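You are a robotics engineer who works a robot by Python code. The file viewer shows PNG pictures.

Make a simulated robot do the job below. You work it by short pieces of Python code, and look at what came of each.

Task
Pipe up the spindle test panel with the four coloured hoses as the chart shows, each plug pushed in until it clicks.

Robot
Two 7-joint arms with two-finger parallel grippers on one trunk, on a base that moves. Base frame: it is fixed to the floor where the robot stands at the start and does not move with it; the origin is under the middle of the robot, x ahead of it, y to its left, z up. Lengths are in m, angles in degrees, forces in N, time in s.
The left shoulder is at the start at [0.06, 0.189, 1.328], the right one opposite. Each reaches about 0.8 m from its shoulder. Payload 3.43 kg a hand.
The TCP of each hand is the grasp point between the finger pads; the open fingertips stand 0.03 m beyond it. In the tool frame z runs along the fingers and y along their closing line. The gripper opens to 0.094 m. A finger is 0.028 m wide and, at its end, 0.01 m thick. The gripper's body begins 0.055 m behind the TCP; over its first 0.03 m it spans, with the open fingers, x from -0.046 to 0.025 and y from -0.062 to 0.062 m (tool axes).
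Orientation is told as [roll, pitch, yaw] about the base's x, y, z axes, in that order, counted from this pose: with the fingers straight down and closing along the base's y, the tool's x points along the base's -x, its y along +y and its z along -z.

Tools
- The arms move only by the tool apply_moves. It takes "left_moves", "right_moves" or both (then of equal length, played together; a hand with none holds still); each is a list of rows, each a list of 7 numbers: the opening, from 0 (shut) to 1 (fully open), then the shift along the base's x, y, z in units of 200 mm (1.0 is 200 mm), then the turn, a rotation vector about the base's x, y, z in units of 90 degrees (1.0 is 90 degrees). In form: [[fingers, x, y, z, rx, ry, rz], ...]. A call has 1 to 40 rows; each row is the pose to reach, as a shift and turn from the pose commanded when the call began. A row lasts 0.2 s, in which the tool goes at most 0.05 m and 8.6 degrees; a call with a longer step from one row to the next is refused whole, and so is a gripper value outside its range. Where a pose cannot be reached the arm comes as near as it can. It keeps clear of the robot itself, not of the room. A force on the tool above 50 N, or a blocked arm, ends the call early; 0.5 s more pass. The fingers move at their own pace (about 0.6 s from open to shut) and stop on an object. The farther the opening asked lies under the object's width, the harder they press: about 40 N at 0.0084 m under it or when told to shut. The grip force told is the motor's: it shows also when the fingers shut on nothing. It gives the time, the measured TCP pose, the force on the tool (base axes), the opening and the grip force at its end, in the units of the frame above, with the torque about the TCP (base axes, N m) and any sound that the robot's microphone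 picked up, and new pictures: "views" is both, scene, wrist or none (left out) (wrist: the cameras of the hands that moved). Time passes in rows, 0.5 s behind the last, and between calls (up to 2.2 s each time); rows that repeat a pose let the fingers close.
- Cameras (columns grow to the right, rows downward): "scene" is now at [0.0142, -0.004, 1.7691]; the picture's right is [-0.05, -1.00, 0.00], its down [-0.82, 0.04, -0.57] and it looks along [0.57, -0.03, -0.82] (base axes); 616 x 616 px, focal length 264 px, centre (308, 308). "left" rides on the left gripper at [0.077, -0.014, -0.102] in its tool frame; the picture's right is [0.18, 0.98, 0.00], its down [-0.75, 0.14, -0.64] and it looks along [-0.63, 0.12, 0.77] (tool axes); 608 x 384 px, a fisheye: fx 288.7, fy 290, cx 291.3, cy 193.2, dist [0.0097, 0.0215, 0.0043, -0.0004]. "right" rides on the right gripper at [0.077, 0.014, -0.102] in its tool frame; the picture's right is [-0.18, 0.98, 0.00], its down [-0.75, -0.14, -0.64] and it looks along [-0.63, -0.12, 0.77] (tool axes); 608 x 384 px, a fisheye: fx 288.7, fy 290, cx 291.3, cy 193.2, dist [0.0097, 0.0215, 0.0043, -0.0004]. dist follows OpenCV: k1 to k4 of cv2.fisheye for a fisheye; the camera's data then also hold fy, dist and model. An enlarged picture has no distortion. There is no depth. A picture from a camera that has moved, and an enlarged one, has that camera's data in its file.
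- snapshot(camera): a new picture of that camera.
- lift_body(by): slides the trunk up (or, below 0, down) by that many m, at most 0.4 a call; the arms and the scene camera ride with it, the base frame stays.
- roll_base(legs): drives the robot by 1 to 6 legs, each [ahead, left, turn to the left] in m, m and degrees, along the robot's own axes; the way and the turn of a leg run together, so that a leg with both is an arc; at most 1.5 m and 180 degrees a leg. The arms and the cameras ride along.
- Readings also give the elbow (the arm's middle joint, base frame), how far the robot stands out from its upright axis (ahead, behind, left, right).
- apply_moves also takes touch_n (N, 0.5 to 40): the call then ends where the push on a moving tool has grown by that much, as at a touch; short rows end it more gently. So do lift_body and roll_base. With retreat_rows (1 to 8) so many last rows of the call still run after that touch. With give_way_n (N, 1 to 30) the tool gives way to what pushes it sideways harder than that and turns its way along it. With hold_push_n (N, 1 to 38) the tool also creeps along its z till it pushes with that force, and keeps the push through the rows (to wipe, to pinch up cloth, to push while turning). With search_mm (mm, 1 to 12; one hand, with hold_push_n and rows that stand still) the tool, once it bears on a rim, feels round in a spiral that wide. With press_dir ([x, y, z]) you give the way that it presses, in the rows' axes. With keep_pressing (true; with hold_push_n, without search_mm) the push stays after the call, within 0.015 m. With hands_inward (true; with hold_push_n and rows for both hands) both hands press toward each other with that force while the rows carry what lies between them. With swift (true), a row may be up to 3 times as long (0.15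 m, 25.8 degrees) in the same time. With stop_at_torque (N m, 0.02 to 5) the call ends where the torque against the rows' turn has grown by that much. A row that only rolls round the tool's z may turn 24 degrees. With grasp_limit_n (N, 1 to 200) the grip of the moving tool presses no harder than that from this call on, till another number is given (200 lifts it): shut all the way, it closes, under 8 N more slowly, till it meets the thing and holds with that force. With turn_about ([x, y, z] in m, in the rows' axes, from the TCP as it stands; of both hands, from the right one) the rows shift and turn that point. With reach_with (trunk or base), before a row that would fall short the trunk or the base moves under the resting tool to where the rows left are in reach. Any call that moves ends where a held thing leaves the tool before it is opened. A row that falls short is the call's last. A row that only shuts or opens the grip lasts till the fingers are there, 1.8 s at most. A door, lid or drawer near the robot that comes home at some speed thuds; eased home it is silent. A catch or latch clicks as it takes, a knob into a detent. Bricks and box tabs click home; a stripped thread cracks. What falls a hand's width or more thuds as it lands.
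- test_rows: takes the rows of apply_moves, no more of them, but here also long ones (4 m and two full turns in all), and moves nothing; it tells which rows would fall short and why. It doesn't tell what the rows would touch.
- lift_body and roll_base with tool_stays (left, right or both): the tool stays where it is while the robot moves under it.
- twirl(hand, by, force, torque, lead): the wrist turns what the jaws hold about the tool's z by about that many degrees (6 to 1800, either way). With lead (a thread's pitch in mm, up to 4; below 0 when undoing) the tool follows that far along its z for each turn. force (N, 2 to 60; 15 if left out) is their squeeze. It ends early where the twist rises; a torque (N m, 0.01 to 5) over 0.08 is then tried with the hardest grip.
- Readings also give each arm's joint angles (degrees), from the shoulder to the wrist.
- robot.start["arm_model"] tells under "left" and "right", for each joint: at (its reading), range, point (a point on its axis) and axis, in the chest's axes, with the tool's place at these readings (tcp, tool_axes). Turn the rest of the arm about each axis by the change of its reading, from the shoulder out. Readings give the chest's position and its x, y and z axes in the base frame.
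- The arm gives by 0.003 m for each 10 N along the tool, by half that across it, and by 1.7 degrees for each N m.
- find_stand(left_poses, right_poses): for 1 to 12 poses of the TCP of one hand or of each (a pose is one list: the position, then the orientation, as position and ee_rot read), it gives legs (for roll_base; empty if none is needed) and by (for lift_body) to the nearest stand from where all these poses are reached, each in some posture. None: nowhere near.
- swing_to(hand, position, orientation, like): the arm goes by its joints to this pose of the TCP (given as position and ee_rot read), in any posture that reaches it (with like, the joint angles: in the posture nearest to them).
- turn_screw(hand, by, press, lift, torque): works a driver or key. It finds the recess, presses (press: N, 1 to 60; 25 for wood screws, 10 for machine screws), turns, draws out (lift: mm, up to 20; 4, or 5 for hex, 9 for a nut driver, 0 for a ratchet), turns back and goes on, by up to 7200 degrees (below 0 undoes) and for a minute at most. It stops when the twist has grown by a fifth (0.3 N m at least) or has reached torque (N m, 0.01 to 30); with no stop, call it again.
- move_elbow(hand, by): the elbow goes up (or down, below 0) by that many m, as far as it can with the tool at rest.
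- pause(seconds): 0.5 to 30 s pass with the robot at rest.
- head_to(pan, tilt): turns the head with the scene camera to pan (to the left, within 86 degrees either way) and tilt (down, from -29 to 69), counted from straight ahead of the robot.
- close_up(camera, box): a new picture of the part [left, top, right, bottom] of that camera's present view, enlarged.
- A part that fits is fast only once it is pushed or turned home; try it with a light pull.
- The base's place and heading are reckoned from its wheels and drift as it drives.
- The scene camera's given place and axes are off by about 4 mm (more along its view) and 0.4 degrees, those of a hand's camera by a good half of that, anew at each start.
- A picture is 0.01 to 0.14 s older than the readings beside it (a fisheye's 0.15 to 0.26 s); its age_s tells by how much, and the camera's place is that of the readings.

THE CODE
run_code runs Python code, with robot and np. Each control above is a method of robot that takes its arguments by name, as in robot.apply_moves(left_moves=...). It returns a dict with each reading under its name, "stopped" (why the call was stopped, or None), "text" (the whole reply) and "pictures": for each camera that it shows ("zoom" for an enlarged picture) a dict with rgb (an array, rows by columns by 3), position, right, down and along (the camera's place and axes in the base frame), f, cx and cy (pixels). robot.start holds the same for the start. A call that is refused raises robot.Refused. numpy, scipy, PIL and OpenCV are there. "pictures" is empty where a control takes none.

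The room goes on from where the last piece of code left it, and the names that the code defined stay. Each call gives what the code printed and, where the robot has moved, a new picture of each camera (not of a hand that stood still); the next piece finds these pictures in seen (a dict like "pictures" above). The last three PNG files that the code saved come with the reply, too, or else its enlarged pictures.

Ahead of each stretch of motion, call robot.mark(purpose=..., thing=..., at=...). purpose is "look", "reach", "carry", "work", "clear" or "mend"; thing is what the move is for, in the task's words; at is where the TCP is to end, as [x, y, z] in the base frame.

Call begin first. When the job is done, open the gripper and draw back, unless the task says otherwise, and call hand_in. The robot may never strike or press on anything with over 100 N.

Request:
begin()

```text
The code runs in /workdir/runs/start0.
time_s: 0.0
left_position: [0.3811, 0.1622, 1.2266]
left_ee_rot: [0.0, 0.0, -0.1]
left_ft_force: [-0.2, 0.0, 1.1]
left_ft_torque: [0.03, 0.01, 0.0]
left_opening: 0.0941
left_finger_force: 0.0
left_joint angles: [-4.8, 8.2, 15.9, 115.5, 0.0, 40.3, 4.7]
left_elbow: [0.1776, 0.1811, 1.6166]
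right_position: [0.3063, -0.1696, 1.2842]
right_ee_rot: [0.0, 0.1, -0.1]
right_ft_force: [0.2, 1.9, 0.0]
right_ft_torque: [-0.03, -0.02, 0.02]
right_opening: 0.0942
right_finger_force: 0.0
right_joint angles: [-4.3, -6.6, 7.9, 130.2, 0.0, 48.5, 4.3]
right_elbow: [0.0772, -0.1882, 1.6447]
trunk travel left (down, up): [-0.9, 0.09]
robot x, y, heading: [-0.001, -0.0038, 0.2]
stands out: [0.427, 0.23, 0.26, 0.259]
chest position: [0.0007, -0.0003, 1.3271]
chest axes: [[1.0, 0.0, -0.0008], [0.0, 1.0, 0.0], [0.0008, 0.0, 1.0]]
head pan, tilt: [-3.1, 55.0]
at 0 s; pictures: scene, right, left
```

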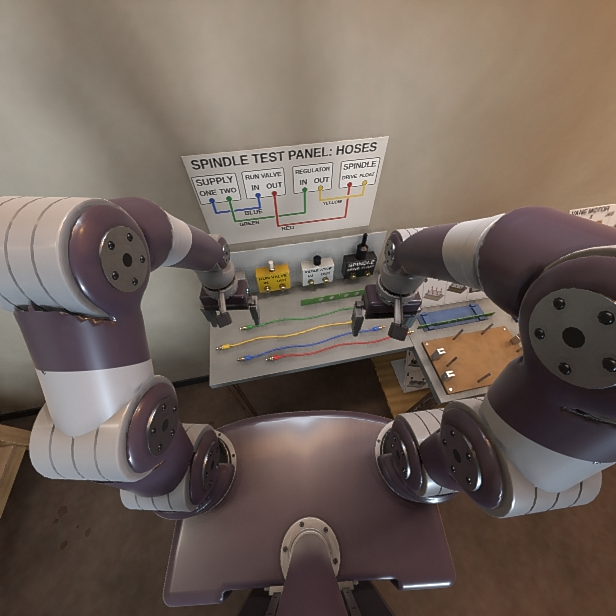

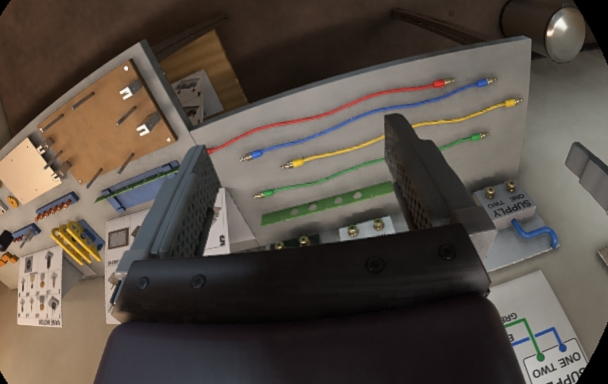

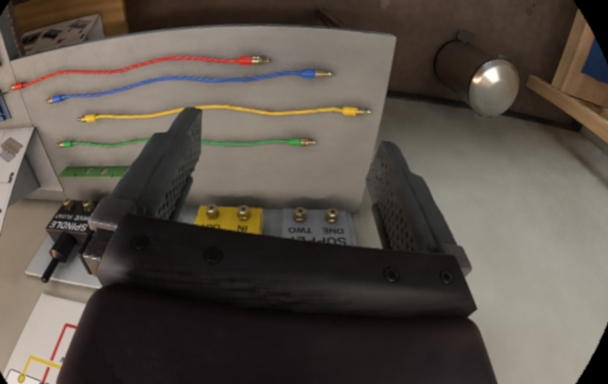

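```python
print(robot.start.keys())
print(robot.start['arm_model'])
for k,v in robot.start['pictures'].items():
    print(k,{a:(b if a!='rgb' else b.shape) for a,b in v.items()})
from PIL import Image
def save(r,name):
    Image.fromarray(r['pictures']['zoom']['rgb']).save(name)
r1=robot.close_up(camera='scene',box=[175,120,400,260]); save(r1,'a.png')
r2=robot.close_up(camera='scene',box=[200,220,420,390]); save(r2,'b.png')
print(r2['text'])
print({a:(b if a!='rgb' else b.shape) for a,b in r2['pictures']['zoom'].items()})
```

```text
dict_keys(['stopped', 'text', 'time_s', 'left_position', 'left_ee_rot', 'left_ft_force', 'left_ft_torque', 'left_opening', 'left_finger_force', 'left_joint angles', 'left_elbow', 'right_position', 'right_ee_rot', 'right_ft_force', 'right_ft_torque', 'right_opening', 'right_finger_force', 'right_joint angles', 'right_elbow', 'trunk travel left (down, up)', 'robot x, y, heading', 'stands out', 'chest position', 'chest axes', 'head pan, tilt', 'pictures', 'arm_model'])
{'left': {'at': [-4.78, 8.24, 15.86, 115.54, 0.05, 40.3, 4.73], 'range': [[-129.0, 129.0], [-18.0, 155.0], [-26.0, 95.0], [2.0, 147.0], [-164.0, 164.0], [-115.0, 55.0], [-172.0, 172.0]], 'point': [[0.059, 0.1889, -0.0996], [0.0589, 0.1889, 0.0004], [0.0815, 0.187, 0.1576], [0.1775, 0.1789, 0.2884], [0.2597, 0.1721, 0.245], [0.3785, 0.1621, 0.1049], [0.3787, 0.1621, 0.0349]], 'axis': [[-0.0008, 0.0, 1.0], [0.0834, 0.9965, 0.0], [0.0834, 0.9965, 0.0], [0.0834, 0.9965, 0.0], [-0.6459, 0.054, 0.7615], [0.0827, 0.9966, -0.0005], [-0.0017, 0.0007, 1.0]], 'slides': [False, False, False, False, False, False, False], 'tcp': [0.3789, 0.162, -0.1001], 'tool_axes': [[-1.0, 0.0002, -0.0017], [0.0002, 1.0, -0.0007], [0.0017, -0.0007, -1.0]]}, 'right': {'at': [-4.34, -6.65, 7.94, 130.17, 0.0,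 48.53, 4.33], 'range': [[-129.0, 129.0], [-18.0, 155.0], [-26.0, 95.0], [2.0, 147.0], [-164.0, 164.0], [-115.0, 55.0], [-172.0, 172.0]], 'point': [[0.059, -0.1888, -0.0995], [0.0589, -0.1888, 0.0005], [0.0405, -0.1902, 0.1581], [0.0785, -0.1873, 0.3161], [0.1661, -0.1806, 0.2849], [0.3036, -0.1702, 0.1632], [0.3037, -0.1702, 0.0932]], 'axis': [[0.0008, 0.0, -1.0], [-0.0756, 0.9971, -0.0001], [-0.0756, 0.9971, -0.0001], [-0.0756, 0.9971, -0.0001], [0.7478, 0.0567, -0.6615], [-0.0757, 0.9971, -0.0001], [0.001, -0.0001, -1.0]], 'slides': [False, False, False, False, False, False, False], 'tcp': [0.3038, -0.1702, -0.0418], 'tool_axes': [[-1.0, -0.0001, -0.001], [-0.0001, 1.0, -0.0001], [0.001, -0.0001, -1.0]]}}
scene {'position': array([ 0.0142, -0.004 ,  1.7691]), 'right': array([-0.0542, -0.9985,  0.    ]), 'down': array([-0.8183,  0.0445, -0.5731]), 'along': array([ 0.5722, -0.0311, -0.8195]), 'f': 263.8, 'cx': 308.0, 'cy': 308.0, 'age_s': 0.035, 'rgb': (616, 616, 3)}
right {'position': array([ 0.2307, -0.157 ,  1.3862]), 'right': array([1.828e-01, 9.831e-01, 6.000e-04]), 'down': array([ 0.7547, -0.1407,  0.6407]), 'along': array([ 0.63  , -0.1166, -0.7677]), 'f': 288.7, 'cx': 291.3, 'cy': 193.2, 'fy': 290.0, 'dist': array([ 0.0097,  0.0215,  0.0043, -0.0004]), 'model': 'fisheye', 'age_s': 0.227, 'rgb': (384, 608, 3)}
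left {'position': array([0.3058, 0.1485, 1.3287]), 'right': array([-1.842e-01,  9.829e-01,  8.000e-04]), 'down': array([0.7528, 0.1405, 0.643 ]), 'along': array([ 0.6319,  0.1191, -0.7658]), 'f': 288.7, 'cx': 291.3, 'cy': 193.2, 'fy': 290.0, 'dist': array([ 0.0097,  0.0215,  0.0043, -0.0004]), 'model': 'fisheye', 'age_s': 0.163, 'rgb': (384, 608, 3)}
2.80 times; it has an f, cx and cy of its own
{'position': array([ 0.0142, -0.004 ,  1.7691]), 'right': array([-0.0542, -0.9985,  0.    ]), 'down': array([-0.8183,  0.0445, -0.5731]), 'along': array([ 0.5722, -0.0311, -0.8195]), 'f': 738.7, 'cx': 302.4, 'cy': 316.4, 'age_s': 0.035, 'rgb': (616, 616, 3)}
at 0 s; pictures: a.png, b.png
```

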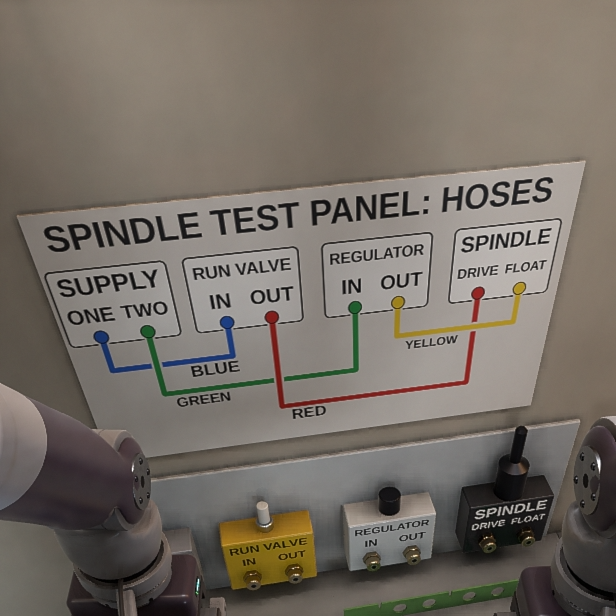

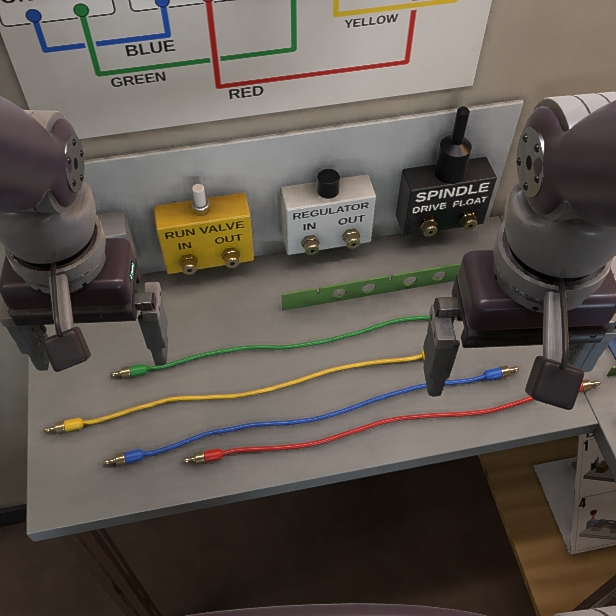

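```python
Z={}
def cu(name,cam,box):
    r=robot.close_up(camera=cam,box=box); Z[name]=r['pictures']['zoom']; Image.fromarray(Z[name]['rgb']).save(name+'.png'); 
    print(name,{a:(b if a!='rgb' else b.shape) for a,b in Z[name].items()})
cu('s1','scene',[245,240,345,340])
cu('s2','scene',[310,225,410,325])
cu('s3','scene',[205,290,305,390])
```

```text
s1 {'position': array([ 0.0142, -0.004 ,  1.7691]), 'right': array([-0.0542, -0.9985,  0.    ]), 'down': array([-0.8183,  0.0445, -0.5731]), 'along': array([ 0.5722, -0.0311, -0.8195]), 'f': 1625.2, 'cx': 388.1, 'cy': 418.9, 'age_s': 0.035, 'rgb': (616, 616, 3)}
s2 {'position': array([ 0.0142, -0.004 ,  1.7691]), 'right': array([-0.0542, -0.9985,  0.    ]), 'down': array([-0.8183,  0.0445, -0.5731]), 'along': array([ 0.5722, -0.0311, -0.8195]), 'f': 1625.2, 'cx': -12.3, 'cy': 511.3, 'age_s': 0.035, 'rgb': (616, 616, 3)}
s3 {'position': array([ 0.0142, -0.004 ,  1.7691]), 'right': array([-0.0542, -0.9985,  0.    ]), 'down': array([-0.8183,  0.0445, -0.5731]), 'along': array([ 0.5722, -0.0311, -0.8195]), 'f': 1625.2, 'cx': 634.5, 'cy': 110.9, 'age_s': 0.035, 'rgb': (616, 616, 3)}
at 0 s; pictures: s1.png, s2.png, s3.png
```

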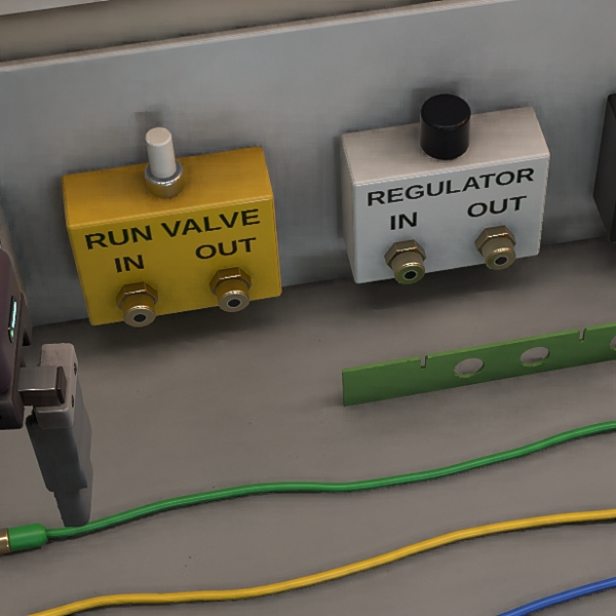

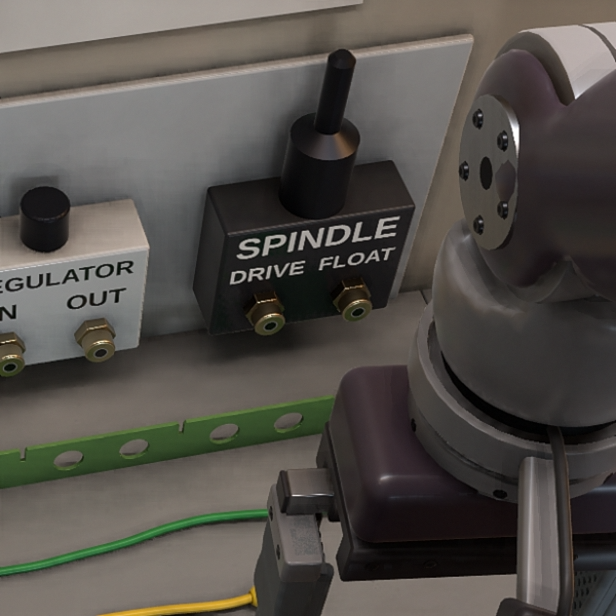

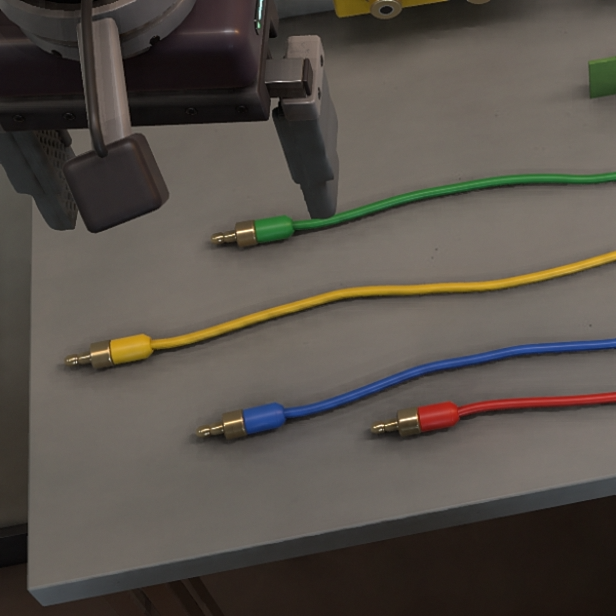

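```python
cu('l1','left',[180,150,380,280])
cu('l2','left',[220,30,400,170])
cu('l3','left',[0,50,170,260])
```

```text
l1 {'position': array([0.3058, 0.1485, 1.3287]), 'right': array([-1.842e-01,  9.829e-01,  8.000e-04]), 'down': array([0.7528, 0.1405, 0.643 ]), 'along': array([ 0.6319,  0.1191, -0.7658]), 'f': 816.9, 'cx': 341.1, 'cy': 235.7, 'age_s': 0.163, 'rgb': (608, 608, 3)}
l2 {'position': array([0.3058, 0.1485, 1.3287]), 'right': array([-1.842e-01,  9.829e-01,  8.000e-04]), 'down': array([0.7528, 0.1405, 0.643 ]), 'along': array([ 0.6319,  0.1191, -0.7658]), 'f': 841.6, 'cx': 236.3, 'cy': 615.4, 'age_s': 0.163, 'rgb': (608, 608, 3)}
l3 {'position': array([0.3058, 0.1485, 1.3287]), 'right': array([-1.842e-01,  9.829e-01,  8.000e-04]), 'down': array([0.7528, 0.1405, 0.643 ]), 'along': array([ 0.6319,  0.1191, -0.7658]), 'f': 502.7, 'cx': 833.1, 'cy': 420.6, 'age_s': 0.163, 'rgb': (608, 608, 3)}
at 0 s; pictures: l1.png, l2.png, l3.png
```

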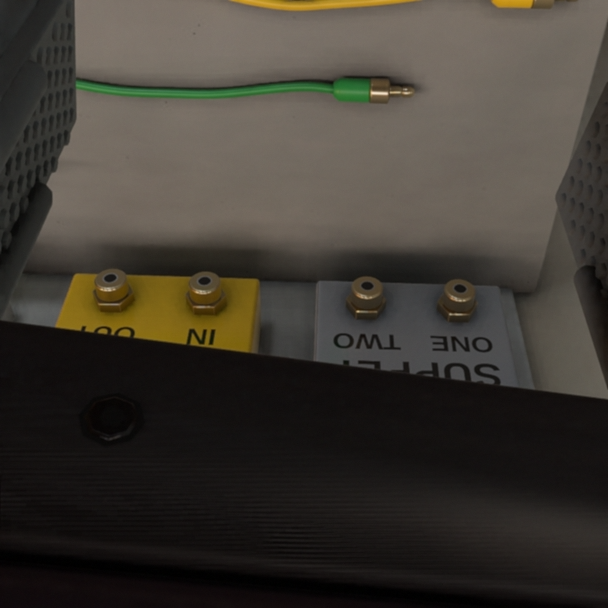

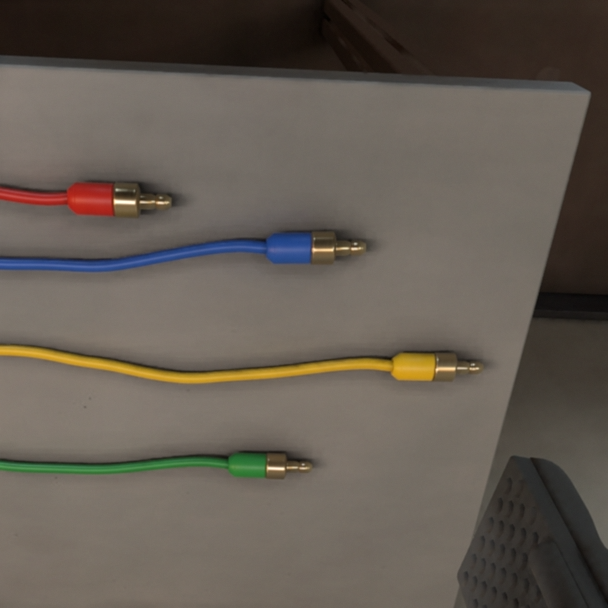

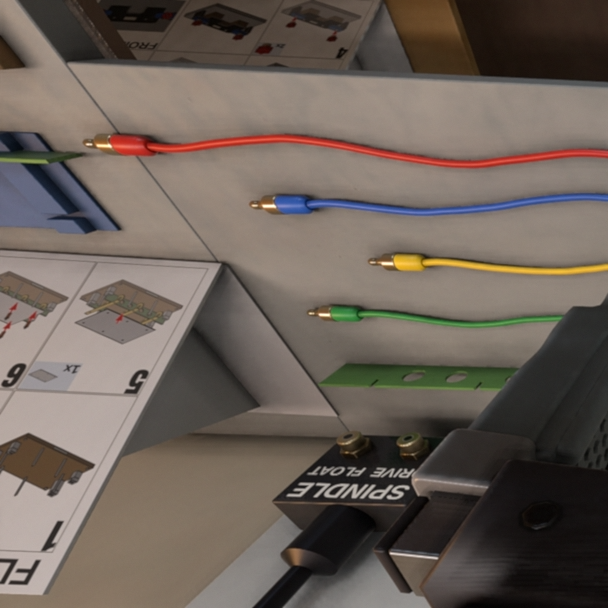

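```python
cu('r1','right',[180,120,400,270])
cu('r2','right',[410,50,560,180])
cu('r3','right',[440,150,590,290])
```

```text
r1 {'position': array([ 0.2307, -0.157 ,  1.3862]), 'right': array([1.828e-01, 9.831e-01, 6.000e-04]), 'down': array([ 0.7547, -0.1407,  0.6407]), 'along': array([ 0.63  , -0.1166, -0.7677]), 'f': 742.5, 'cx': 307.6, 'cy': 298.5, 'age_s': 0.227, 'rgb': (608, 608, 3)}
r2 {'position': array([ 0.2307, -0.157 ,  1.3862]), 'right': array([1.828e-01, 9.831e-01, 6.000e-04]), 'down': array([ 0.7547, -0.1407,  0.6407]), 'along': array([ 0.63  , -0.1166, -0.7677]), 'f': 614.4, 'cx': -267.5, 'cy': 550.9, 'age_s': 0.227, 'rgb': (608, 608, 3)}
r3 {'position': array([ 0.2307, -0.157 ,  1.3862]), 'right': array([1.828e-01, 9.831e-01, 6.000e-04]), 'down': array([ 0.7547, -0.1407,  0.6407]), 'along': array([ 0.63  , -0.1166, -0.7677]), 'f': 567.0, 'cx': -320.4, 'cy': 218.2, 'age_s': 0.227, 'rgb': (608, 608, 3)}
at 0 s; pictures: r1.png, r2.png, r3.png
```

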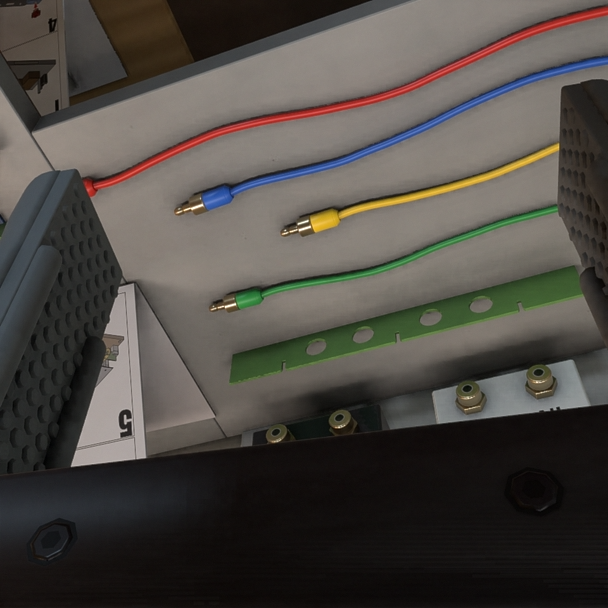

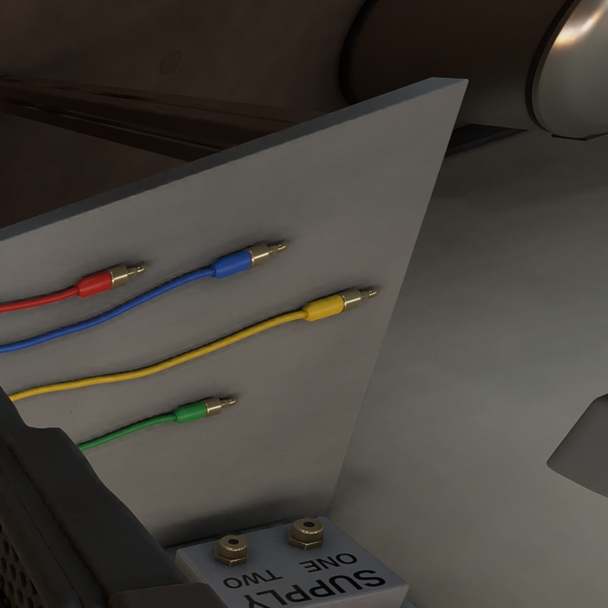

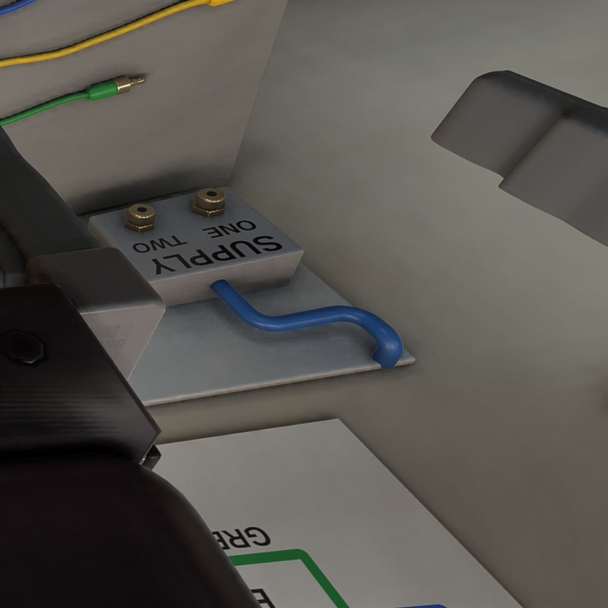

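```python
import cv2
def ray(c,u,v):
    if c.get('model')=='fisheye':
        K=np.array([[c['f'],0,c['cx']],[0,c['fy'],c['cy']],[0,0,1.]])
        p=cv2.fisheye.undistortPoints(np.array([[[u,v]]],float),K,np.array(c['dist'],float))[0,0]
        x,y=p
    else:
        x=(u-c['cx'])/c['f']; y=(v-c['cy'])/c.get('fy',c['f'])
    d=np.array(c['right'])*x+np.array(c['down'])*y+np.array(c['along'])
    return np.array(c['position'],float),d/np.linalg.norm(d)
def proj(c,P):
    d=np.array(P,float)-c['position']
    q=np.array([d@c['right'],d@c['down'],d@c['along']])
    if c.get('model')=='fisheye':
        K=np.array([[c['f'],0,c['cx']],[0,c['fy'],c['cy']],[0,0,1.]])
        return cv2.fisheye.distortPoints(np.array([[q[:2]/q[2]]]),K,np.array(c['dist'],float))[0,0]
    return np.array([c['cx']+c['f']*q[0]/q[2],c['cy']+c['f']*q[1]/q[2]])
def tri(obs):
    A=np.zeros((3,3));b=np.zeros(3);R=[]
    for n,u,v in obs:
        o,d=ray(Z[n],u,v);M=np.eye(3)-np.outer(d,d);A+=M;b+=M@o;R.append((o,M))
    P=np.linalg.solve(A,b)
    return P,[round(float(np.linalg.norm(M@(P-o)))*1000,1) for o,M in R]
def onz(n,u,v,z):
    o,d=ray(Z[n],u,v);return o+d*(z-o[2])/d[2]
np.set_printoptions(precision=4,suppress=True)
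O={'ONE':[('l1',459,288),('r2',309,526),('r3',211,195)],
'TWO':[('l1',367,285),('r2',233,541),('r3',141,210)],
'VIN':[('l1',205,281),('s1',139,316)],
'VOUT':[('l1',110,278),('s1',234,300)],
'RIN':[('r1',539,372),('s1',409,274)],
'ROUT':[('r1',467,388),('s1',500,259)],
'DRIVE':[('r1',340,418),('s2',269,324),('l3',411,440)],
'FLOAT':[('r1',277,431),('s2',357,310),('l3',349,440)],
'gL':[('s3',211,240),('l2',312,466),('r2',237,401)],
'yL':[('s3',66,362),('l2',482,367),('r2',378,291)],
'bL':[('s3',197,433),('l2',367,246),('r2',288,245)],
'rL':[('s3',372,429),('l2',172,201),('r2',146,268)],
'gLb':[('s3',294,227),('l2',229,463),('r2',175,415)],
'yLb':[('s3',152,346),('l2',392,365),('r2',304,314)],
'bLb':[('s3',286,414),('l2',266,247),('r2',214,270)],
'rLb':[('s3',459,412),('l2',67,198),('r2',77,290)],
'gR':[('l3',308,313),('r1',209,308)],
'yR':[('l3',369,262),('r1',281,234)],
'bR':[('l3',250,205),('r1',175,212)],
'gRb':[('l3',362,314),('r1',262,294)],
'yRb':[('l3',426,263),('r1',340,215)],
'bRb':[('l3',311,204),('r1',233,191)],
'strip_tl':[('s1',343,370),('r1',583,293)],
'strip_bl':[('s1',344,405),('r1',575,266)],
'strip_hole1':[('s1',469,367),('r1',482,304)],
'strip_tr':[('l3',319,385),('r1',230,383)],
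'strip_br':[('l3',346,364),('r1',232,354)],
'corner':[('s3',28,588),('l2',590,92),('r2',468,80)],
}
for k,o in O.items(): print(k,*tri(o))
```

```text
ONE [0.6554 0.2915 0.9465] [3.6, 1.9, 1.7]
TWO [0.6654 0.2328 0.9438] [3.0, 1.1, 2.0]
VIN [0.7082 0.127  0.9105] [0.8, 0.8]
VOUT [0.7158 0.0624 0.9131] [0.1, 0.1]
RIN [ 0.684  -0.0532  0.9687] [1.3, 1.3]
ROUT [ 0.6906 -0.1115  0.971 ] [2.2, 2.2]
DRIVE [ 0.7426 -0.2279  0.9347] [6.3, 7.6, 3.1]
FLOAT [ 0.7506 -0.289   0.9362] [6.7, 8.0, 1.7]
gL [0.5526 0.2385 0.8805] [4.0, 3.3, 3.7]
yL [0.4724 0.317  0.8807] [3.9, 2.3, 2.8]
bL [0.4237 0.2359 0.8771] [5.0, 3.1, 3.5]
rL [0.4223 0.1346 0.8733] [5.8, 3.3, 4.3]
gLb [0.5593 0.1881 0.8797] [4.9, 3.7, 2.5]
yLb [0.4815 0.2675 0.8791] [4.4, 2.7, 3.4]
bLb [0.4329 0.185  0.8777] [5.7, 3.3, 3.3]
rLb [0.4299 0.0834 0.8742] [6.0, 3.0, 4.2]
gR [ 0.6416 -0.3238  0.875 ] [2.5, 2.5]
yR [ 0.5735 -0.243   0.875 ] [3.0, 3.0]
bR [ 0.5361 -0.3232  0.8758] [2.9, 2.9]
gRb [ 0.6351 -0.2734  0.8731] [3.2, 3.2]
yRb [ 0.5652 -0.1919  0.8735] [2.7, 2.7]
bRb [ 0.5262 -0.2723  0.8742] [2.9, 2.9]
strip_tl [ 0.6421 -0.009   0.9273] [0.0, 0.0]
strip_bl [ 0.6326 -0.0089  0.9028] [0.7, 0.7]
strip_hole1 [ 0.6364 -0.0897  0.9311] [0.7, 0.7]
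strip_tr [ 0.7071 -0.3184  0.9075] [2.6, 2.6]
strip_br [ 0.7078 -0.3198  0.868 ] [2.7, 2.7]
corner [0.3394 0.3228 0.8673] [4.3, 1.8, 2.9]
at 0 s; pictures: none, as the robot has not moved
```

```python
cu('s4','scene',[370,270,510,410])
cu('s5','scene',[295,270,375,350])
cu('r4','right',[250,170,400,260])
```

```text
s4 {'position': array([ 0.0142, -0.004 ,  1.7691]), 'right': array([-0.0542, -0.9985,  0.    ]), 'down': array([-0.8183,  0.0445, -0.5731]), 'along': array([ 0.5722, -0.0311, -0.8195]), 'f': 1160.9, 'cx': -272.8, 'cy': 167.2, 'age_s': 0.035, 'rgb': (616, 616, 3)}
s5 {'position': array([ 0.0142, -0.004 ,  1.7691]), 'right': array([-0.0542, -0.9985,  0.    ]), 'down': array([-0.8183,  0.0445, -0.5731]), 'along': array([ 0.5722, -0.0311, -0.8195]), 'f': 2031.6, 'cx': 100.1, 'cy': 292.6, 'age_s': 0.035, 'rgb': (616, 616, 3)}
r4 {'position': array([ 0.2307, -0.157 ,  1.3862]), 'right': array([0.1828, 0.9831, 0.0006]), 'down': array([ 0.7547, -0.1407,  0.6407]), 'along': array([ 0.63  , -0.1166, -0.7677]), 'f': 1109.1, 'cx': 162.3, 'cy': 214.1, 'age_s': 0.227, 'rgb': (608, 608, 3)}
at 0 s; pictures: s4.png, s5.png, r4.png
```

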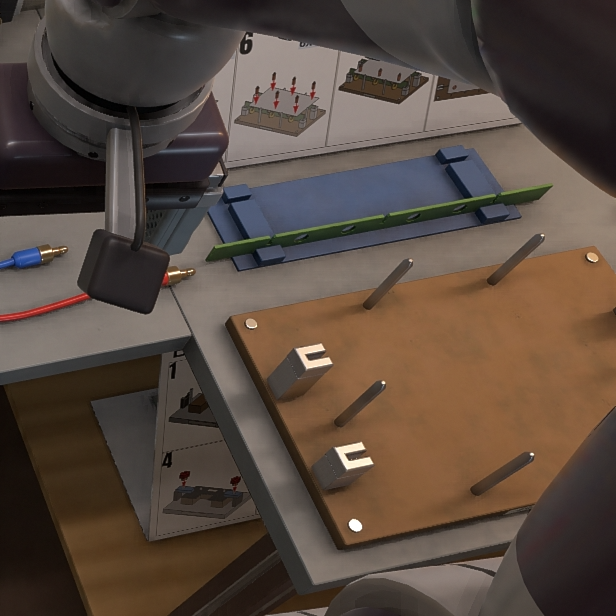

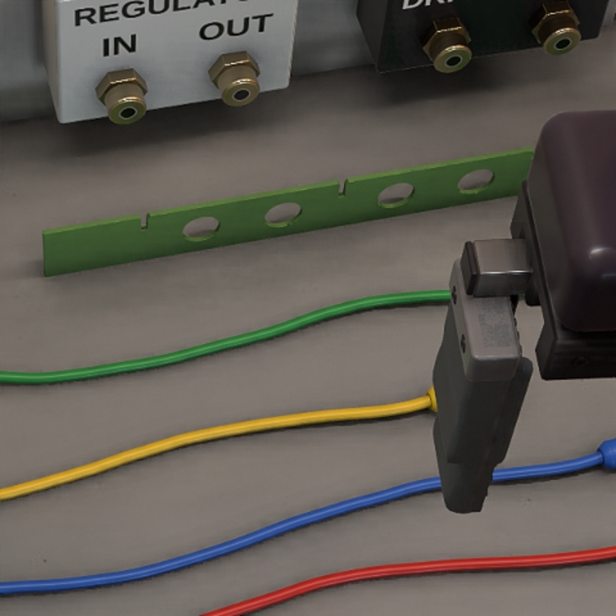

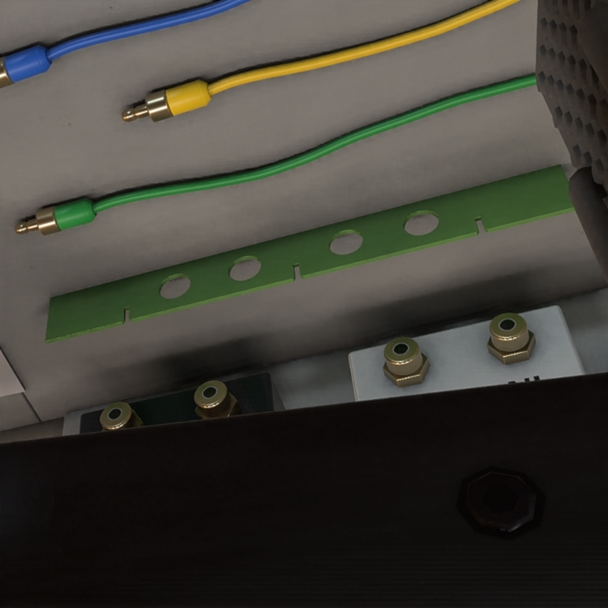

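```python
from scipy.optimize import least_squares
from scipy.spatial.transform import Rotation as Rot
CAL={'scene':np.zeros(6),'left':np.zeros(6),'right':np.zeros(6)}
CAM={}
for n in Z: CAM[n]={'s':'scene','l':'left','r':'right'}[n[0]]
def corr(c,p):
    R=np.array([c['right'],c['down'],c['along']],float).T
    U,_,Vt=np.linalg.svd(R); R=U@Vt
    R2=R@Rot.from_rotvec(p[:3]).as_matrix()
    d=dict(c); d['position']=np.array(c['position'])+R@p[3:]
    d['right'],d['down'],d['along']=R2.T
    return d
SIG={'scene':np.array([np.radians(.3)]*3+[.003,.003,.006]),'left':np.array([np.radians(.18)]*3+[.002,.002,.003]),'right':np.array([np.radians(.18)]*3+[.002,.002,.003])}
O.pop('strip_tl');O.pop('strip_bl');O.pop('strip_hole1')
O['h1']=[('s5',201,229),('r4',421,223)]
O['h2']=[('s5',283,214),('r4',346,242)]
O['h3']=[('s5',396,195),('r4',245,268),('l3',457,379)]
O['h4']=[('s5',476,181),('r4',175,286),('l3',414,377)]
O['n1']=[('s5',144,214),('r4',482,234)]
O['n2']=[('s5',343,180),('r4',298,280)]
O['strip_bl']=[('s5',45,276),('r4',561,165)]
O['strip_tr']=[('l3',319,385),('r4',46,342)]
O['strip_br']=[('l3',346,364),('r4',50,298)]
O['RIN']=[('r4',508,324),('s5',128,112)]
O['ROUT']=[('r4',401,349),('s5',240,94)]
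O['DRIVE']=[('r4',210,392),('s5',453,60),('l3',411,440)]
O['FLOAT']=[('r4',114,413),('s5',563,41),('l3',349,440)]
O['bR']+=[('s4',68,249)]
O['rR']=[('s4',196,270),('l3',82,142)]
O['yRb']+=[('s5',429,401)]
def BA(O,extra=None,sigpx=1.5):
    keys=list(O); P0=[tri(O[k])[0] for k in keys]
    cams=['scene','left','right']
    def f(x):
        cal={c:x[6*i:6*i+6] for i,c in enumerate(cams)}
        P={k:x[18+3*i:21+3*i] for i,k in enumerate(keys)}
        cc={n:corr(Z[n],cal[CAM[n]]) for n in set(o[0] for k in keys for o in O[k])}
        r=[cal[c]/SIG[c] for c in cams]
        for k in keys:
            for n,u,v in O[k]: r.append((proj(cc[n],P[k])-[u,v])/sigpx)
        if extra: r.append(np.array(extra(P)))
        return np.concatenate(r)
    x0=np.concatenate([CAL[c] for c in cams]+P0)
    s=least_squares(f,x0,x_scale=0.001,loss='soft_l1')
    x=s.x
    return {c:x[6*i:6*i+6] for i,c in enumerate(cams)},{k:x[18+3*i:21+3*i] for i,k in enumerate(keys)},s
PORTS=['ONE','TWO','VIN','VOUT','RIN','ROUT','DRIVE','FLOAT']
def extra(P):
    pl=[k for k in P if k[0] in 'gybr' and k[1] in 'LR']
    z=np.array([P[k][2] for k in pl]); r=list((z-z.mean())/0.001)
    for a,b in zip(PORTS[::2],PORTS[1::2]): r.append((P[a][2]-P[b][2])/0.0005)
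    return r
cal,P,s=BA(O,extra)
print(s.cost,{c:(np.degrees(v[:3]),v[3:]) for c,v in cal.items()})
for k in P: print(k,P[k],[np.round(proj(corr(Z[n],cal[CAM[n]]),P[k])-[u,v],1).tolist() for n,u,v in O[k]])
```

```text
12.62754693672451 {'scene': (array([ 0.0923, -0.3679,  0.0543]), array([-0.0019, -0.0002,  0.0059])), 'left': (array([-0.1027,  0.1255, -0.0661]), array([0.    , 0.0016, 0.    ])), 'right': (array([ 0.0944, -0.2274, -0.0151]), array([-0.0014, -0.0014, -0.0009]))}
ONE [0.6641 0.2976 0.9353] [[0.4, 0.4], [-0.7, -0.5], [0.0, -0.2]]
TWO [0.6722 0.2361 0.9352] [[-0.4, -0.3], [0.1, 0.8], [0.6, -0.2]]
VIN [0.6895 0.1305 0.9352] [[0.4, 0.9], [0.5, 0.8]]
VOUT [0.699  0.0686 0.9352] [[0.3, 1.6], [0.5, 1.4]]
RIN [ 0.7172 -0.048   0.9329] [[-0.6, 0.5], [-0.6, 0.4]]
ROUT [ 0.7267 -0.1093  0.9329] [[0.4, -0.0], [0.4, -0.0]]
DRIVE [ 0.7461 -0.2269  0.931 ] [[-0.1, 0.2], [-0.6, -0.2], [-0.6, -0.8]]
FLOAT [ 0.7559 -0.2894  0.9311] [[-0.0, 1.6], [0.2, 0.4], [0.9, -2.1]]
gL [0.5622 0.2465 0.8656] [[0.5, -0.2], [0.2, 0.5], [0.2, -1.0]]
yL [0.4801 0.327  0.8657] [[-0.1, -0.2], [0.2, -0.4], [-0.2, 0.3]]
bL [0.4287 0.2423 0.8656] [[-0.5, 0.3], [-0.8, 0.4], [0.2, -0.4]]
rL [0.4261 0.1384 0.8654] [[-0.2, -0.2], [-0.8, 0.3], [0.6, -0.8]]
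gLb [0.5688 0.1946 0.8657] [[-0.6, -0.0], [-0.0, -0.8], [-0.4, 1.1]]
yLb [0.4887 0.2756 0.8655] [[0.3, -0.8], [0.2, -0.3], [0.2, -0.3]]
bLb [0.4384 0.1906 0.8659] [[-0.9, -0.2], [0.2, -0.8], [-1.1, 0.7]]
rLb [0.4341 0.0865 0.8658] [[0.3, -0.3], [0.6, -0.3], [-0.4, 0.2]]
gR [ 0.6488 -0.3309  0.8656] [[-0.1, -0.2], [0.1, 0.2]]
yR [ 0.5792 -0.2486  0.8657] [[0.1, 0.4], [-0.2, -0.4]]
bR [ 0.5413 -0.3308  0.8658] [[0.3, 0.1], [-0.5, -0.3], [-0.1, -0.2]]
gRb [ 0.641  -0.2786  0.8654] [[-0.8, 0.5], [0.6, -0.3]]
yRb [ 0.5699 -0.1965  0.8655] [[-0.8, -0.1], [-0.3, -0.1], [-0.7, -0.2]]
bRb [ 0.5307 -0.278   0.8656] [[-0.1, 0.3], [0.0, -0.3]]
strip_tr [ 0.717  -0.3262  0.8983] [[-0.1, 0.5], [-0.0, -0.3]]
strip_br [ 0.7168 -0.3268  0.8585] [[-0.1, 0.3], [-0.0, -0.2]]
corner [0.3425 0.33   0.8572] [[0.6, 1.0], [0.1, 0.3], [0.4, 0.5]]
h1 [ 0.6791 -0.0863  0.8775] [[0.1, -0.4], [0.1, -0.4]]
h2 [ 0.6867 -0.1318  0.8773] [[-0.1, 0.1], [-0.1, 0.1]]
h3 [ 0.6961 -0.1952  0.8781] [[-0.1, -0.4], [-0.0, 0.2], [0.0, -1.7]]
h4 [ 0.703  -0.2406  0.8784] [[-0.1, -0.2], [-0.1, 0.2], [0.0, -0.7]]
n1 [ 0.6756 -0.0547  0.8981] [[0.2, -0.6], [0.2, -0.7]]
n2 [ 0.6915 -0.1635  0.8994] [[0.2, -0.3], [0.2, -0.4]]
strip_bl [ 0.6655 -0.0001  0.8589] [[0.0, -0.0], [0.0, -0.0]]
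rR [ 0.5119 -0.4393  0.8659] [[0.5, 1.5], [0.2, 0.9]]
at 0 s; pictures: none, as the robot has not moved
```

```python
CAL.update(cal)
def cam(n): return corr(Z[n],CAL[CAM[n]])
def tri(obs):
    A=np.zeros((3,3));b=np.zeros(3);R=[]
    for n,u,v in obs:
        o,d=ray(cam(n),u,v);M=np.eye(3)-np.outer(d,d);A+=M;b+=M@o;R.append((o,M))
    P=np.linalg.solve(A,b)
    return P,[round(float(np.linalg.norm(M@(P-o)))*1000,1) for o,M in R]
def onplane(n,u,v,nn,dd):
    o,d=ray(cam(n),u,v);nn=np.array(nn,float);return o+d*(dd-o@nn)/(d@nn)
def onz(n,u,v,z): return onplane(n,u,v,[0,0,1],z)
PP=np.array([P[k] for k in PORTS])
a=np.polyfit(PP[:,1],PP[:,0],1); PSI=np.arctan(-a[0]); print('yaw',np.degrees(PSI))
N=np.array([np.cos(PSI),np.sin(PSI),0]);T=np.array([-np.sin(PSI),np.cos(PSI),0]);UP=np.array([0,0,1.])
def ntz(p): return np.array([p@N,p@T,p[2]])
for k in P: print(k,ntz(P[k]))
for name,o in {'spin_ftr':[('s2',414,211),('l3',274,502)],'spin_btr':[('s2',392,160),('l3',303,530)],'sup_ftl':[('r3',304,250),('l1',521,400)],'sup_fbl':[('r3',226,186),('l1',499,286)],'sup_fbr':[('r3',90,217),('l1',317,281)]}.items():
    p,e=tri(o);print(name,ntz(p),e)
for nn in (0.722,):
    for name,(n,u,v) in {'valve_ftl':('s1',67,227),'valve_ftr':('s1',274,195),'valve_fbl':('s1',90,324),'reg_ftl':('s1',354,184),'reg_fbl':('s1',356,282),'VINhex':('s1',137,297)}.items(): print(name,ntz(onplane(n,u,v,N,nn)))
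# plug parts
for name,pts in {'gL':[(312,466),(287,465),(266,465),(236,464),(229,463),(250,451),(250,477),(277,452),(277,478)],'bL':[(367,246),(336,247),(312,247),(275,248),(266,247),(293,232),(293,263)]}.items():
    print(name,[ntz(onz('l2',u,v,0.8657)).round(4).tolist() for u,v in pts])
print(robot.start['text'])
```

```text
yaw 8.94420337270436
ONE [0.7023 0.1908 0.9353]
TWO [0.7007 0.1287 0.9352]
VIN [0.7014 0.0217 0.9352]
VOUT [ 0.7011 -0.0409  0.9352]
RIN [ 0.701  -0.1589  0.9329]
ROUT [ 0.7009 -0.2209  0.9329]
DRIVE [ 0.7017 -0.3401  0.931 ]
FLOAT [ 0.7017 -0.4034  0.9311]
gL [0.5937 0.1561 0.8656]
yL [0.5251 0.2484 0.8657]
bL [0.4612 0.1727 0.8656]
rL [0.4424 0.0705 0.8654]
gLb [0.5922 0.1038 0.8657]
yLb [0.5256 0.1963 0.8655]
bLb [0.4627 0.1201 0.8659]
rLb [0.4423 0.018  0.8658]
gR [ 0.5895 -0.4278  0.8656]
yR [ 0.5335 -0.3356  0.8657]
bR [ 0.4833 -0.411   0.8658]
gRb [ 0.5899 -0.3749  0.8654]
yRb [ 0.5324 -0.2827  0.8655]
bRb [ 0.481  -0.3572  0.8656]
strip_tr [ 0.6576 -0.4337  0.8983]
strip_br [ 0.6573 -0.4343  0.8585]
corner [0.3896 0.2727 0.8572]
h1 [ 0.6574 -0.1908  0.8775]
h2 [ 0.6578 -0.237   0.8773]
h3 [ 0.6573 -0.301   0.8781]
h4 [ 0.657  -0.347   0.8784]
n1 [ 0.6589 -0.1591  0.8981]
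n2 [ 0.6577 -0.269   0.8994]
strip_bl [ 0.6573 -0.1036  0.8589]
rR [ 0.4373 -0.5135  0.8659]
spin_ftr [ 0.7185 -0.4333  1.0044] [1.5, 1.5]
spin_btr [ 0.7661 -0.4362  1.0033] [0.1, 0.1]
sup_ftl [0.7242 0.2237 1.0081] [1.8, 1.8]
sup_fbl [0.723  0.2245 0.9098] [0.2, 0.2]
sup_fbr [0.7216 0.0955 0.9101] [0.3, 0.3]
valve_ftl [0.722  0.0549 1.0078]
valve_ftr [ 0.722  -0.0754  1.0071]
valve_fbl [0.722  0.0557 0.9112]
reg_ftl [ 0.722  -0.1268  1.0056]
reg_fbl [ 0.722  -0.1259  0.9091]
VINhex [0.722  0.0215 0.9309]
gL [[0.5933, 0.156, 0.8657], [0.593, 0.1402, 0.8657], [0.5934, 0.1271, 0.8657], [0.5933, 0.1083, 0.8657], [0.5927, 0.1039, 0.8657], [0.5839, 0.1166, 0.8657], [0.6024, 0.1174, 0.8657], [0.5841, 0.1334, 0.8657], [0.6026, 0.1346, 0.8657]]
bL [[0.4609, 0.1731, 0.8657], [0.4619, 0.1569, 0.8657], [0.4623, 0.1442, 0.8657], [0.4634, 0.1248, 0.8657], [0.4631, 0.12, 0.8657], [0.4552, 0.1337, 0.8657], [0.4708, 0.1348, 0.8657]]
time_s: 0.0
left_position: [0.3811, 0.1622, 1.2266]
left_ee_rot: [0.0, 0.0, -0.1]
left_ft_force: [-0.2, 0.0, 1.1]
left_ft_torque: [0.03, 0.01, 0.0]
left_opening: 0.0941
left_finger_force: 0.0
left_joint angles: [-4.8, 8.2, 15.9, 115.5, 0.0, 40.3, 4.7]
left_elbow: [0.1776, 0.1811, 1.6166]
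right_position: [0.3063, -0.1696, 1.2842]
right_ee_rot: [0.0, 0.1, -0.1]
right_ft_force: [0.2, 1.9, 0.0]
right_ft_torque: [-0.03, -0.02, 0.02]
right_opening: 0.0942
right_finger_force: 0.0
right_joint angles: [-4.3, -6.6, 7.9, 130.2, 0.0, 48.5, 4.3]
right_elbow: [0.0772, -0.1882, 1.6447]
trunk travel left (down, up): [-0.9, 0.09]
robot x, y, heading: [-0.001, -0.0038, 0.2]
stands out: [0.427, 0.23, 0.26, 0.259]
chest position: [0.0007, -0.0003, 1.3271]
chest axes: [[1.0, 0.0, -0.0008], [0.0, 1.0, 0.0], [0.0008, 0.0, 1.0]]
head pan, tilt: [-3.1, 55.0]
at 0 s; pictures: none, as the robot has not moved
```

```python
cu('r5','right',[130,0,330,130])
cu('r6','right',[330,0,530,130])
cu('s6','scene',[200,350,470,620])
print('nb corner',onz('s4',310,585,0.858),ntz(onz('s4',310,585,0.858)))
```

```text
r5 {'position': array([ 0.2307, -0.157 ,  1.3862]), 'right': array([0.1828, 0.9831, 0.0006]), 'down': array([ 0.7547, -0.1407,  0.6407]), 'along': array([ 0.63  , -0.1166, -0.7677]), 'f': 681.5, 'cx': 500.7, 'cy': 678.3, 'age_s': 0.227, 'rgb': (608, 608, 3)}
r6 {'position': array([ 0.2307, -0.157 ,  1.3862]), 'right': array([0.1828, 0.9831, 0.0006]), 'down': array([ 0.7547, -0.1407,  0.6407]), 'along': array([ 0.63  , -0.1166, -0.7677]), 'f': 533.9, 'cx': -73.1, 'cy': 637.6, 'age_s': 0.227, 'rgb': (608, 608, 3)}
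Traceback (most recent call last):
  File "code9", line 4, in <module>
    cu('s6','scene',[200,350,470,620])
    ~~^^^^^^^^^^^^^^^^^^^^^^^^^^^^^^^^
  File "code2", line 4, in cu
    r=robot.close_up(camera=cam,box=box); Z[name]=r['pictures']['zoom']; Image.fromarray(Z[name]['rgb']).save(name+'.png');
Refused: 620 is not a number from 0 to 616
at 0 s; pictures: r5.png, r6.png
```

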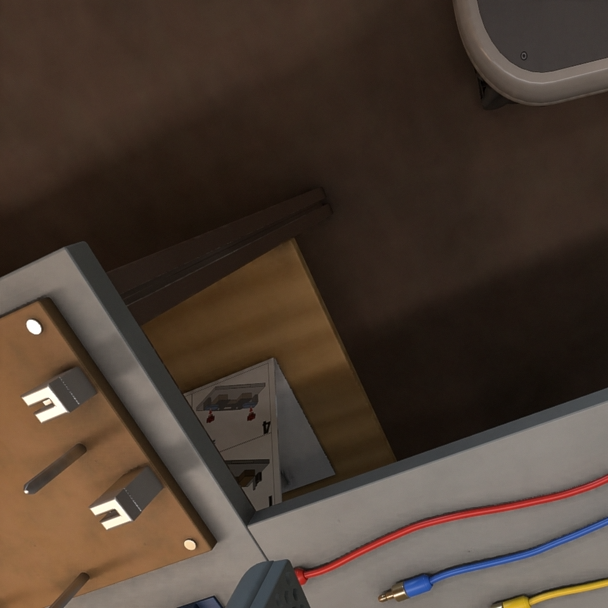

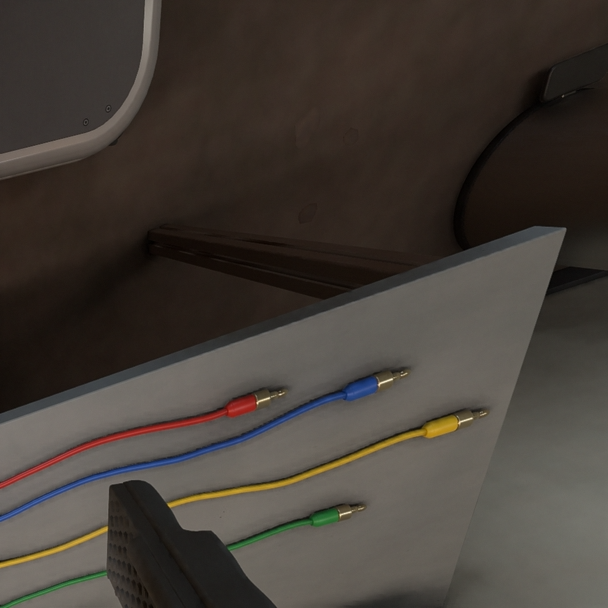

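```python
for n in Z: CAM[n]={'s':'scene','l':'left','r':'right'}[n[0]]
print('nb corner',ntz(onz('s4',310,585,0.858)),ntz(onz('r5',85,243,0.858)))
print('left leg foot',onz('r6',147,240,0),ntz(onz('r6',147,240,0)))
print('right leg foot',onz('r5',325,190,0),ntz(onz('r5',330,215,0)))
for z in (0.1,0.2,0.3): print('base front',onz('r5',560,103,z),onz('r5',470,60,z),onz('r6',50,168,z),onz('r6',157,40,z))
print(tri([('r5',273,358),('s4',151,540)]))
for z in (0.3,0.4,0.5): print('wood corner',ntz(onz('r5',294,237,z)))
AM=robot.start['arm_model']
def fk(side,q):
    m=AM[side]; R=np.eye(3); t=np.zeros(3); pts=[]
    for i in range(7):
        ax=np.array(m['axis'][i]);ax=ax/np.linalg.norm(ax);p=np.array(m['point'][i])
        pts.append(R@p+t)
        Ri=Rot.from_rotvec(ax*np.radians(q[i]-m['at'][i])).as_matrix()
        t=t+R@(p-Ri@p);R=R@Ri
    return R@np.array(m['tcp'])+t,R@np.array(m['tool_axes']).T,pts
def ik(side,p,Rt,q0):
    rg=np.array(AM[side]['range']);q0=np.array(q0,float)
    def f(q):
        a,R,_=fk(side,q)
        return np.concatenate([(a-p)*1000,Rot.from_matrix(R@Rt.T).as_rotvec()*300,(q-rg.mean(1))/(rg[:,1]-rg[:,0])*0.3])
    s=least_squares(f,np.clip(q0,rg[:,0]+2.1,rg[:,1]-2.1),bounds=(rg[:,0]+2,rg[:,1]-2))
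    return s.x,np.linalg.norm(s.fun[:6])
R0=np.diag([-1.,1,-1])
def toolR(yaw,tilt): return Rot.from_euler('z',yaw).as_matrix()@Rot.from_euler('y',-tilt).as_matrix()@R0
TILT=np.radians(20)
def W(n,t,z): return n*N+t*T+z*UP
PT=dict(zip(PORTS,[0.191,0.129,0.0215,-0.0405,-0.159,-0.221,-0.340,-0.402]))
JOB=[('g','TWO','RIN'),('y','ROUT','FLOAT'),('b','ONE','VIN'),('r','VOUT','DRIVE')]
LP=[];RP=[]
for c,a,b in JOB:
    LP.append((c+'pick',P[c+'L']-T*0.0424+UP*0.0265,toolR(PSI+np.pi/2,TILT)))
    RP.append((c+'pick',P[c+'R']+T*0.0424+UP*0.0265,toolR(PSI-np.pi/2,TILT)))
    LP.append((a,W(0.675,PT[a],0.9595),toolR(PSI,TILT)))
    RP.append((b,W(0.675,PT[b],0.9595),toolR(PSI,TILT)))
def evalstand(n,t,yaw,z,show=False):
    Rb=Rot.from_euler('z',yaw).as_matrix();c=W(n,t,z);worst=0;mm=99
    for side,L in (('left',LP),('right',RP)):
        rg=np.array(AM[side]['range'])
        for name,p,R in L:
            q,e=ik(side,Rb.T@(p-c),Rb.T@R,AM[side]['at'])
            m=np.minimum(q-rg[:,0],rg[:,1]-q).min()
            if show: print(side,name,q.round(0),round(e,1))
            worst=max(worst,e);mm=min(mm,m)
    return round(worst,1),round(mm,1)
for n in (0.08,0.12,0.16):
  for z in (1.25,1.327):
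    print(n,z,evalstand(n,-0.09,PSI,z))
```

```text
nb corner [ 0.1685 -0.4838  0.858 ] [ 0.1719 -0.4734  0.858 ]
left leg foot [0.3862 0.2752 0.    ] [0.4243 0.2118 0.    ]
right leg foot [ 0.2727 -0.4665  0.    ] [ 0.2302 -0.5122  0.    ]
base front [ 0.2349 -0.0756  0.1   ] [ 0.1659 -0.1933  0.1   ] [0.2346 0.064  0.1   ] [0.1092 0.2407 0.1   ]
base front [ 0.2344 -0.082   0.2   ] [ 0.1708 -0.1906  0.2   ] [0.2341 0.0467 0.2   ] [0.1185 0.2097 0.2   ]
base front [ 0.2339 -0.0884  0.3   ] [ 0.1757 -0.1878  0.3   ] [0.2337 0.0295 0.3   ] [0.1278 0.1786 0.3   ]
(array([ 0.4411, -0.5435,  0.311 ]), [0.6, 0.6])
wood corner [ 0.2296 -0.5005  0.3   ]
wood corner [ 0.227  -0.4721  0.4   ]
wood corner [ 0.2244 -0.4437  0.5   ]
0.08 1.25 (np.float64(0.0), np.float64(12.1))
0.08 1.327 (np.float64(0.0), np.float64(2.0))
0.12 1.25 (np.float64(0.0), np.float64(20.8))
0.12 1.327 (np.float64(0.0), np.float64(8.6))
0.16 1.25 (np.float64(0.0), np.float64(26.6))
0.16 1.327 (np.float64(0.0), np.float64(15.4))
at 0 s; pictures: none, as the robot has not moved
```

```python
print(evalstand(0.125,-0.09,PSI,1.26,True))
def eul(R): return Rot.from_matrix(R@R0.T).as_euler('xyz',degrees=True)
print(robot.find_stand(left_poses=[list(p)+list(eul(R)) for _,p,R in LP],right_poses=[list(p)+list(eul(R)) for _,p,R in RP])['text'])
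```

```text
left gpick [ -8.  57.  27.  78. 135. -29. -41.] 0.0
left TWO [  4.  45.  30.  80.  14.   6. -18.] 0.0
left ypick [  6.  51.  30.  94.  98. -20. -15.] 0.0
left ROUT [-37.  66.  16.  51. -22.  33.  55.] 0.0
left bpick [ -8.  46.  36. 104.  80. -20.  19.] 0.0
left ONE [ 12.  45.  32.  76.  28.   9. -39.] 0.0
left rpick [-29.  48.  34. 103. 107. -18.  12.] 0.0
left VOUT [-18.  47.  30.  73. -30.  12.  47.] 0.0
right gpick [  5.  57.  27.  80. 126. -25. -44.] 0.0
right RIN [-16.  46.  31.  74. -30.  11.  44.] 0.0
right ypick [ -9.  51.  30.  91. 117. -22. -19.] 0.0
right FLOAT [ 16.  46.  31.  74.  30.  11. -45.] 0.0
right bpick [  4.  47.  35. 101.  79. -20.   8.] 0.0
right VIN [-36.  63.  18.  55. -24.  30.  55.] 0.0
right rpick [ 26.  45.  38. 103.  52. -23.  13.] 0.0
right DRIVE [  8.  45.  31.  78.  23.   7. -31.] 0.0
(np.float64(0.0), np.float64(22.2))
legs: [[0.15, 0.0, 0.0]]
by: -0.2
at 0 s; pictures: scene
```

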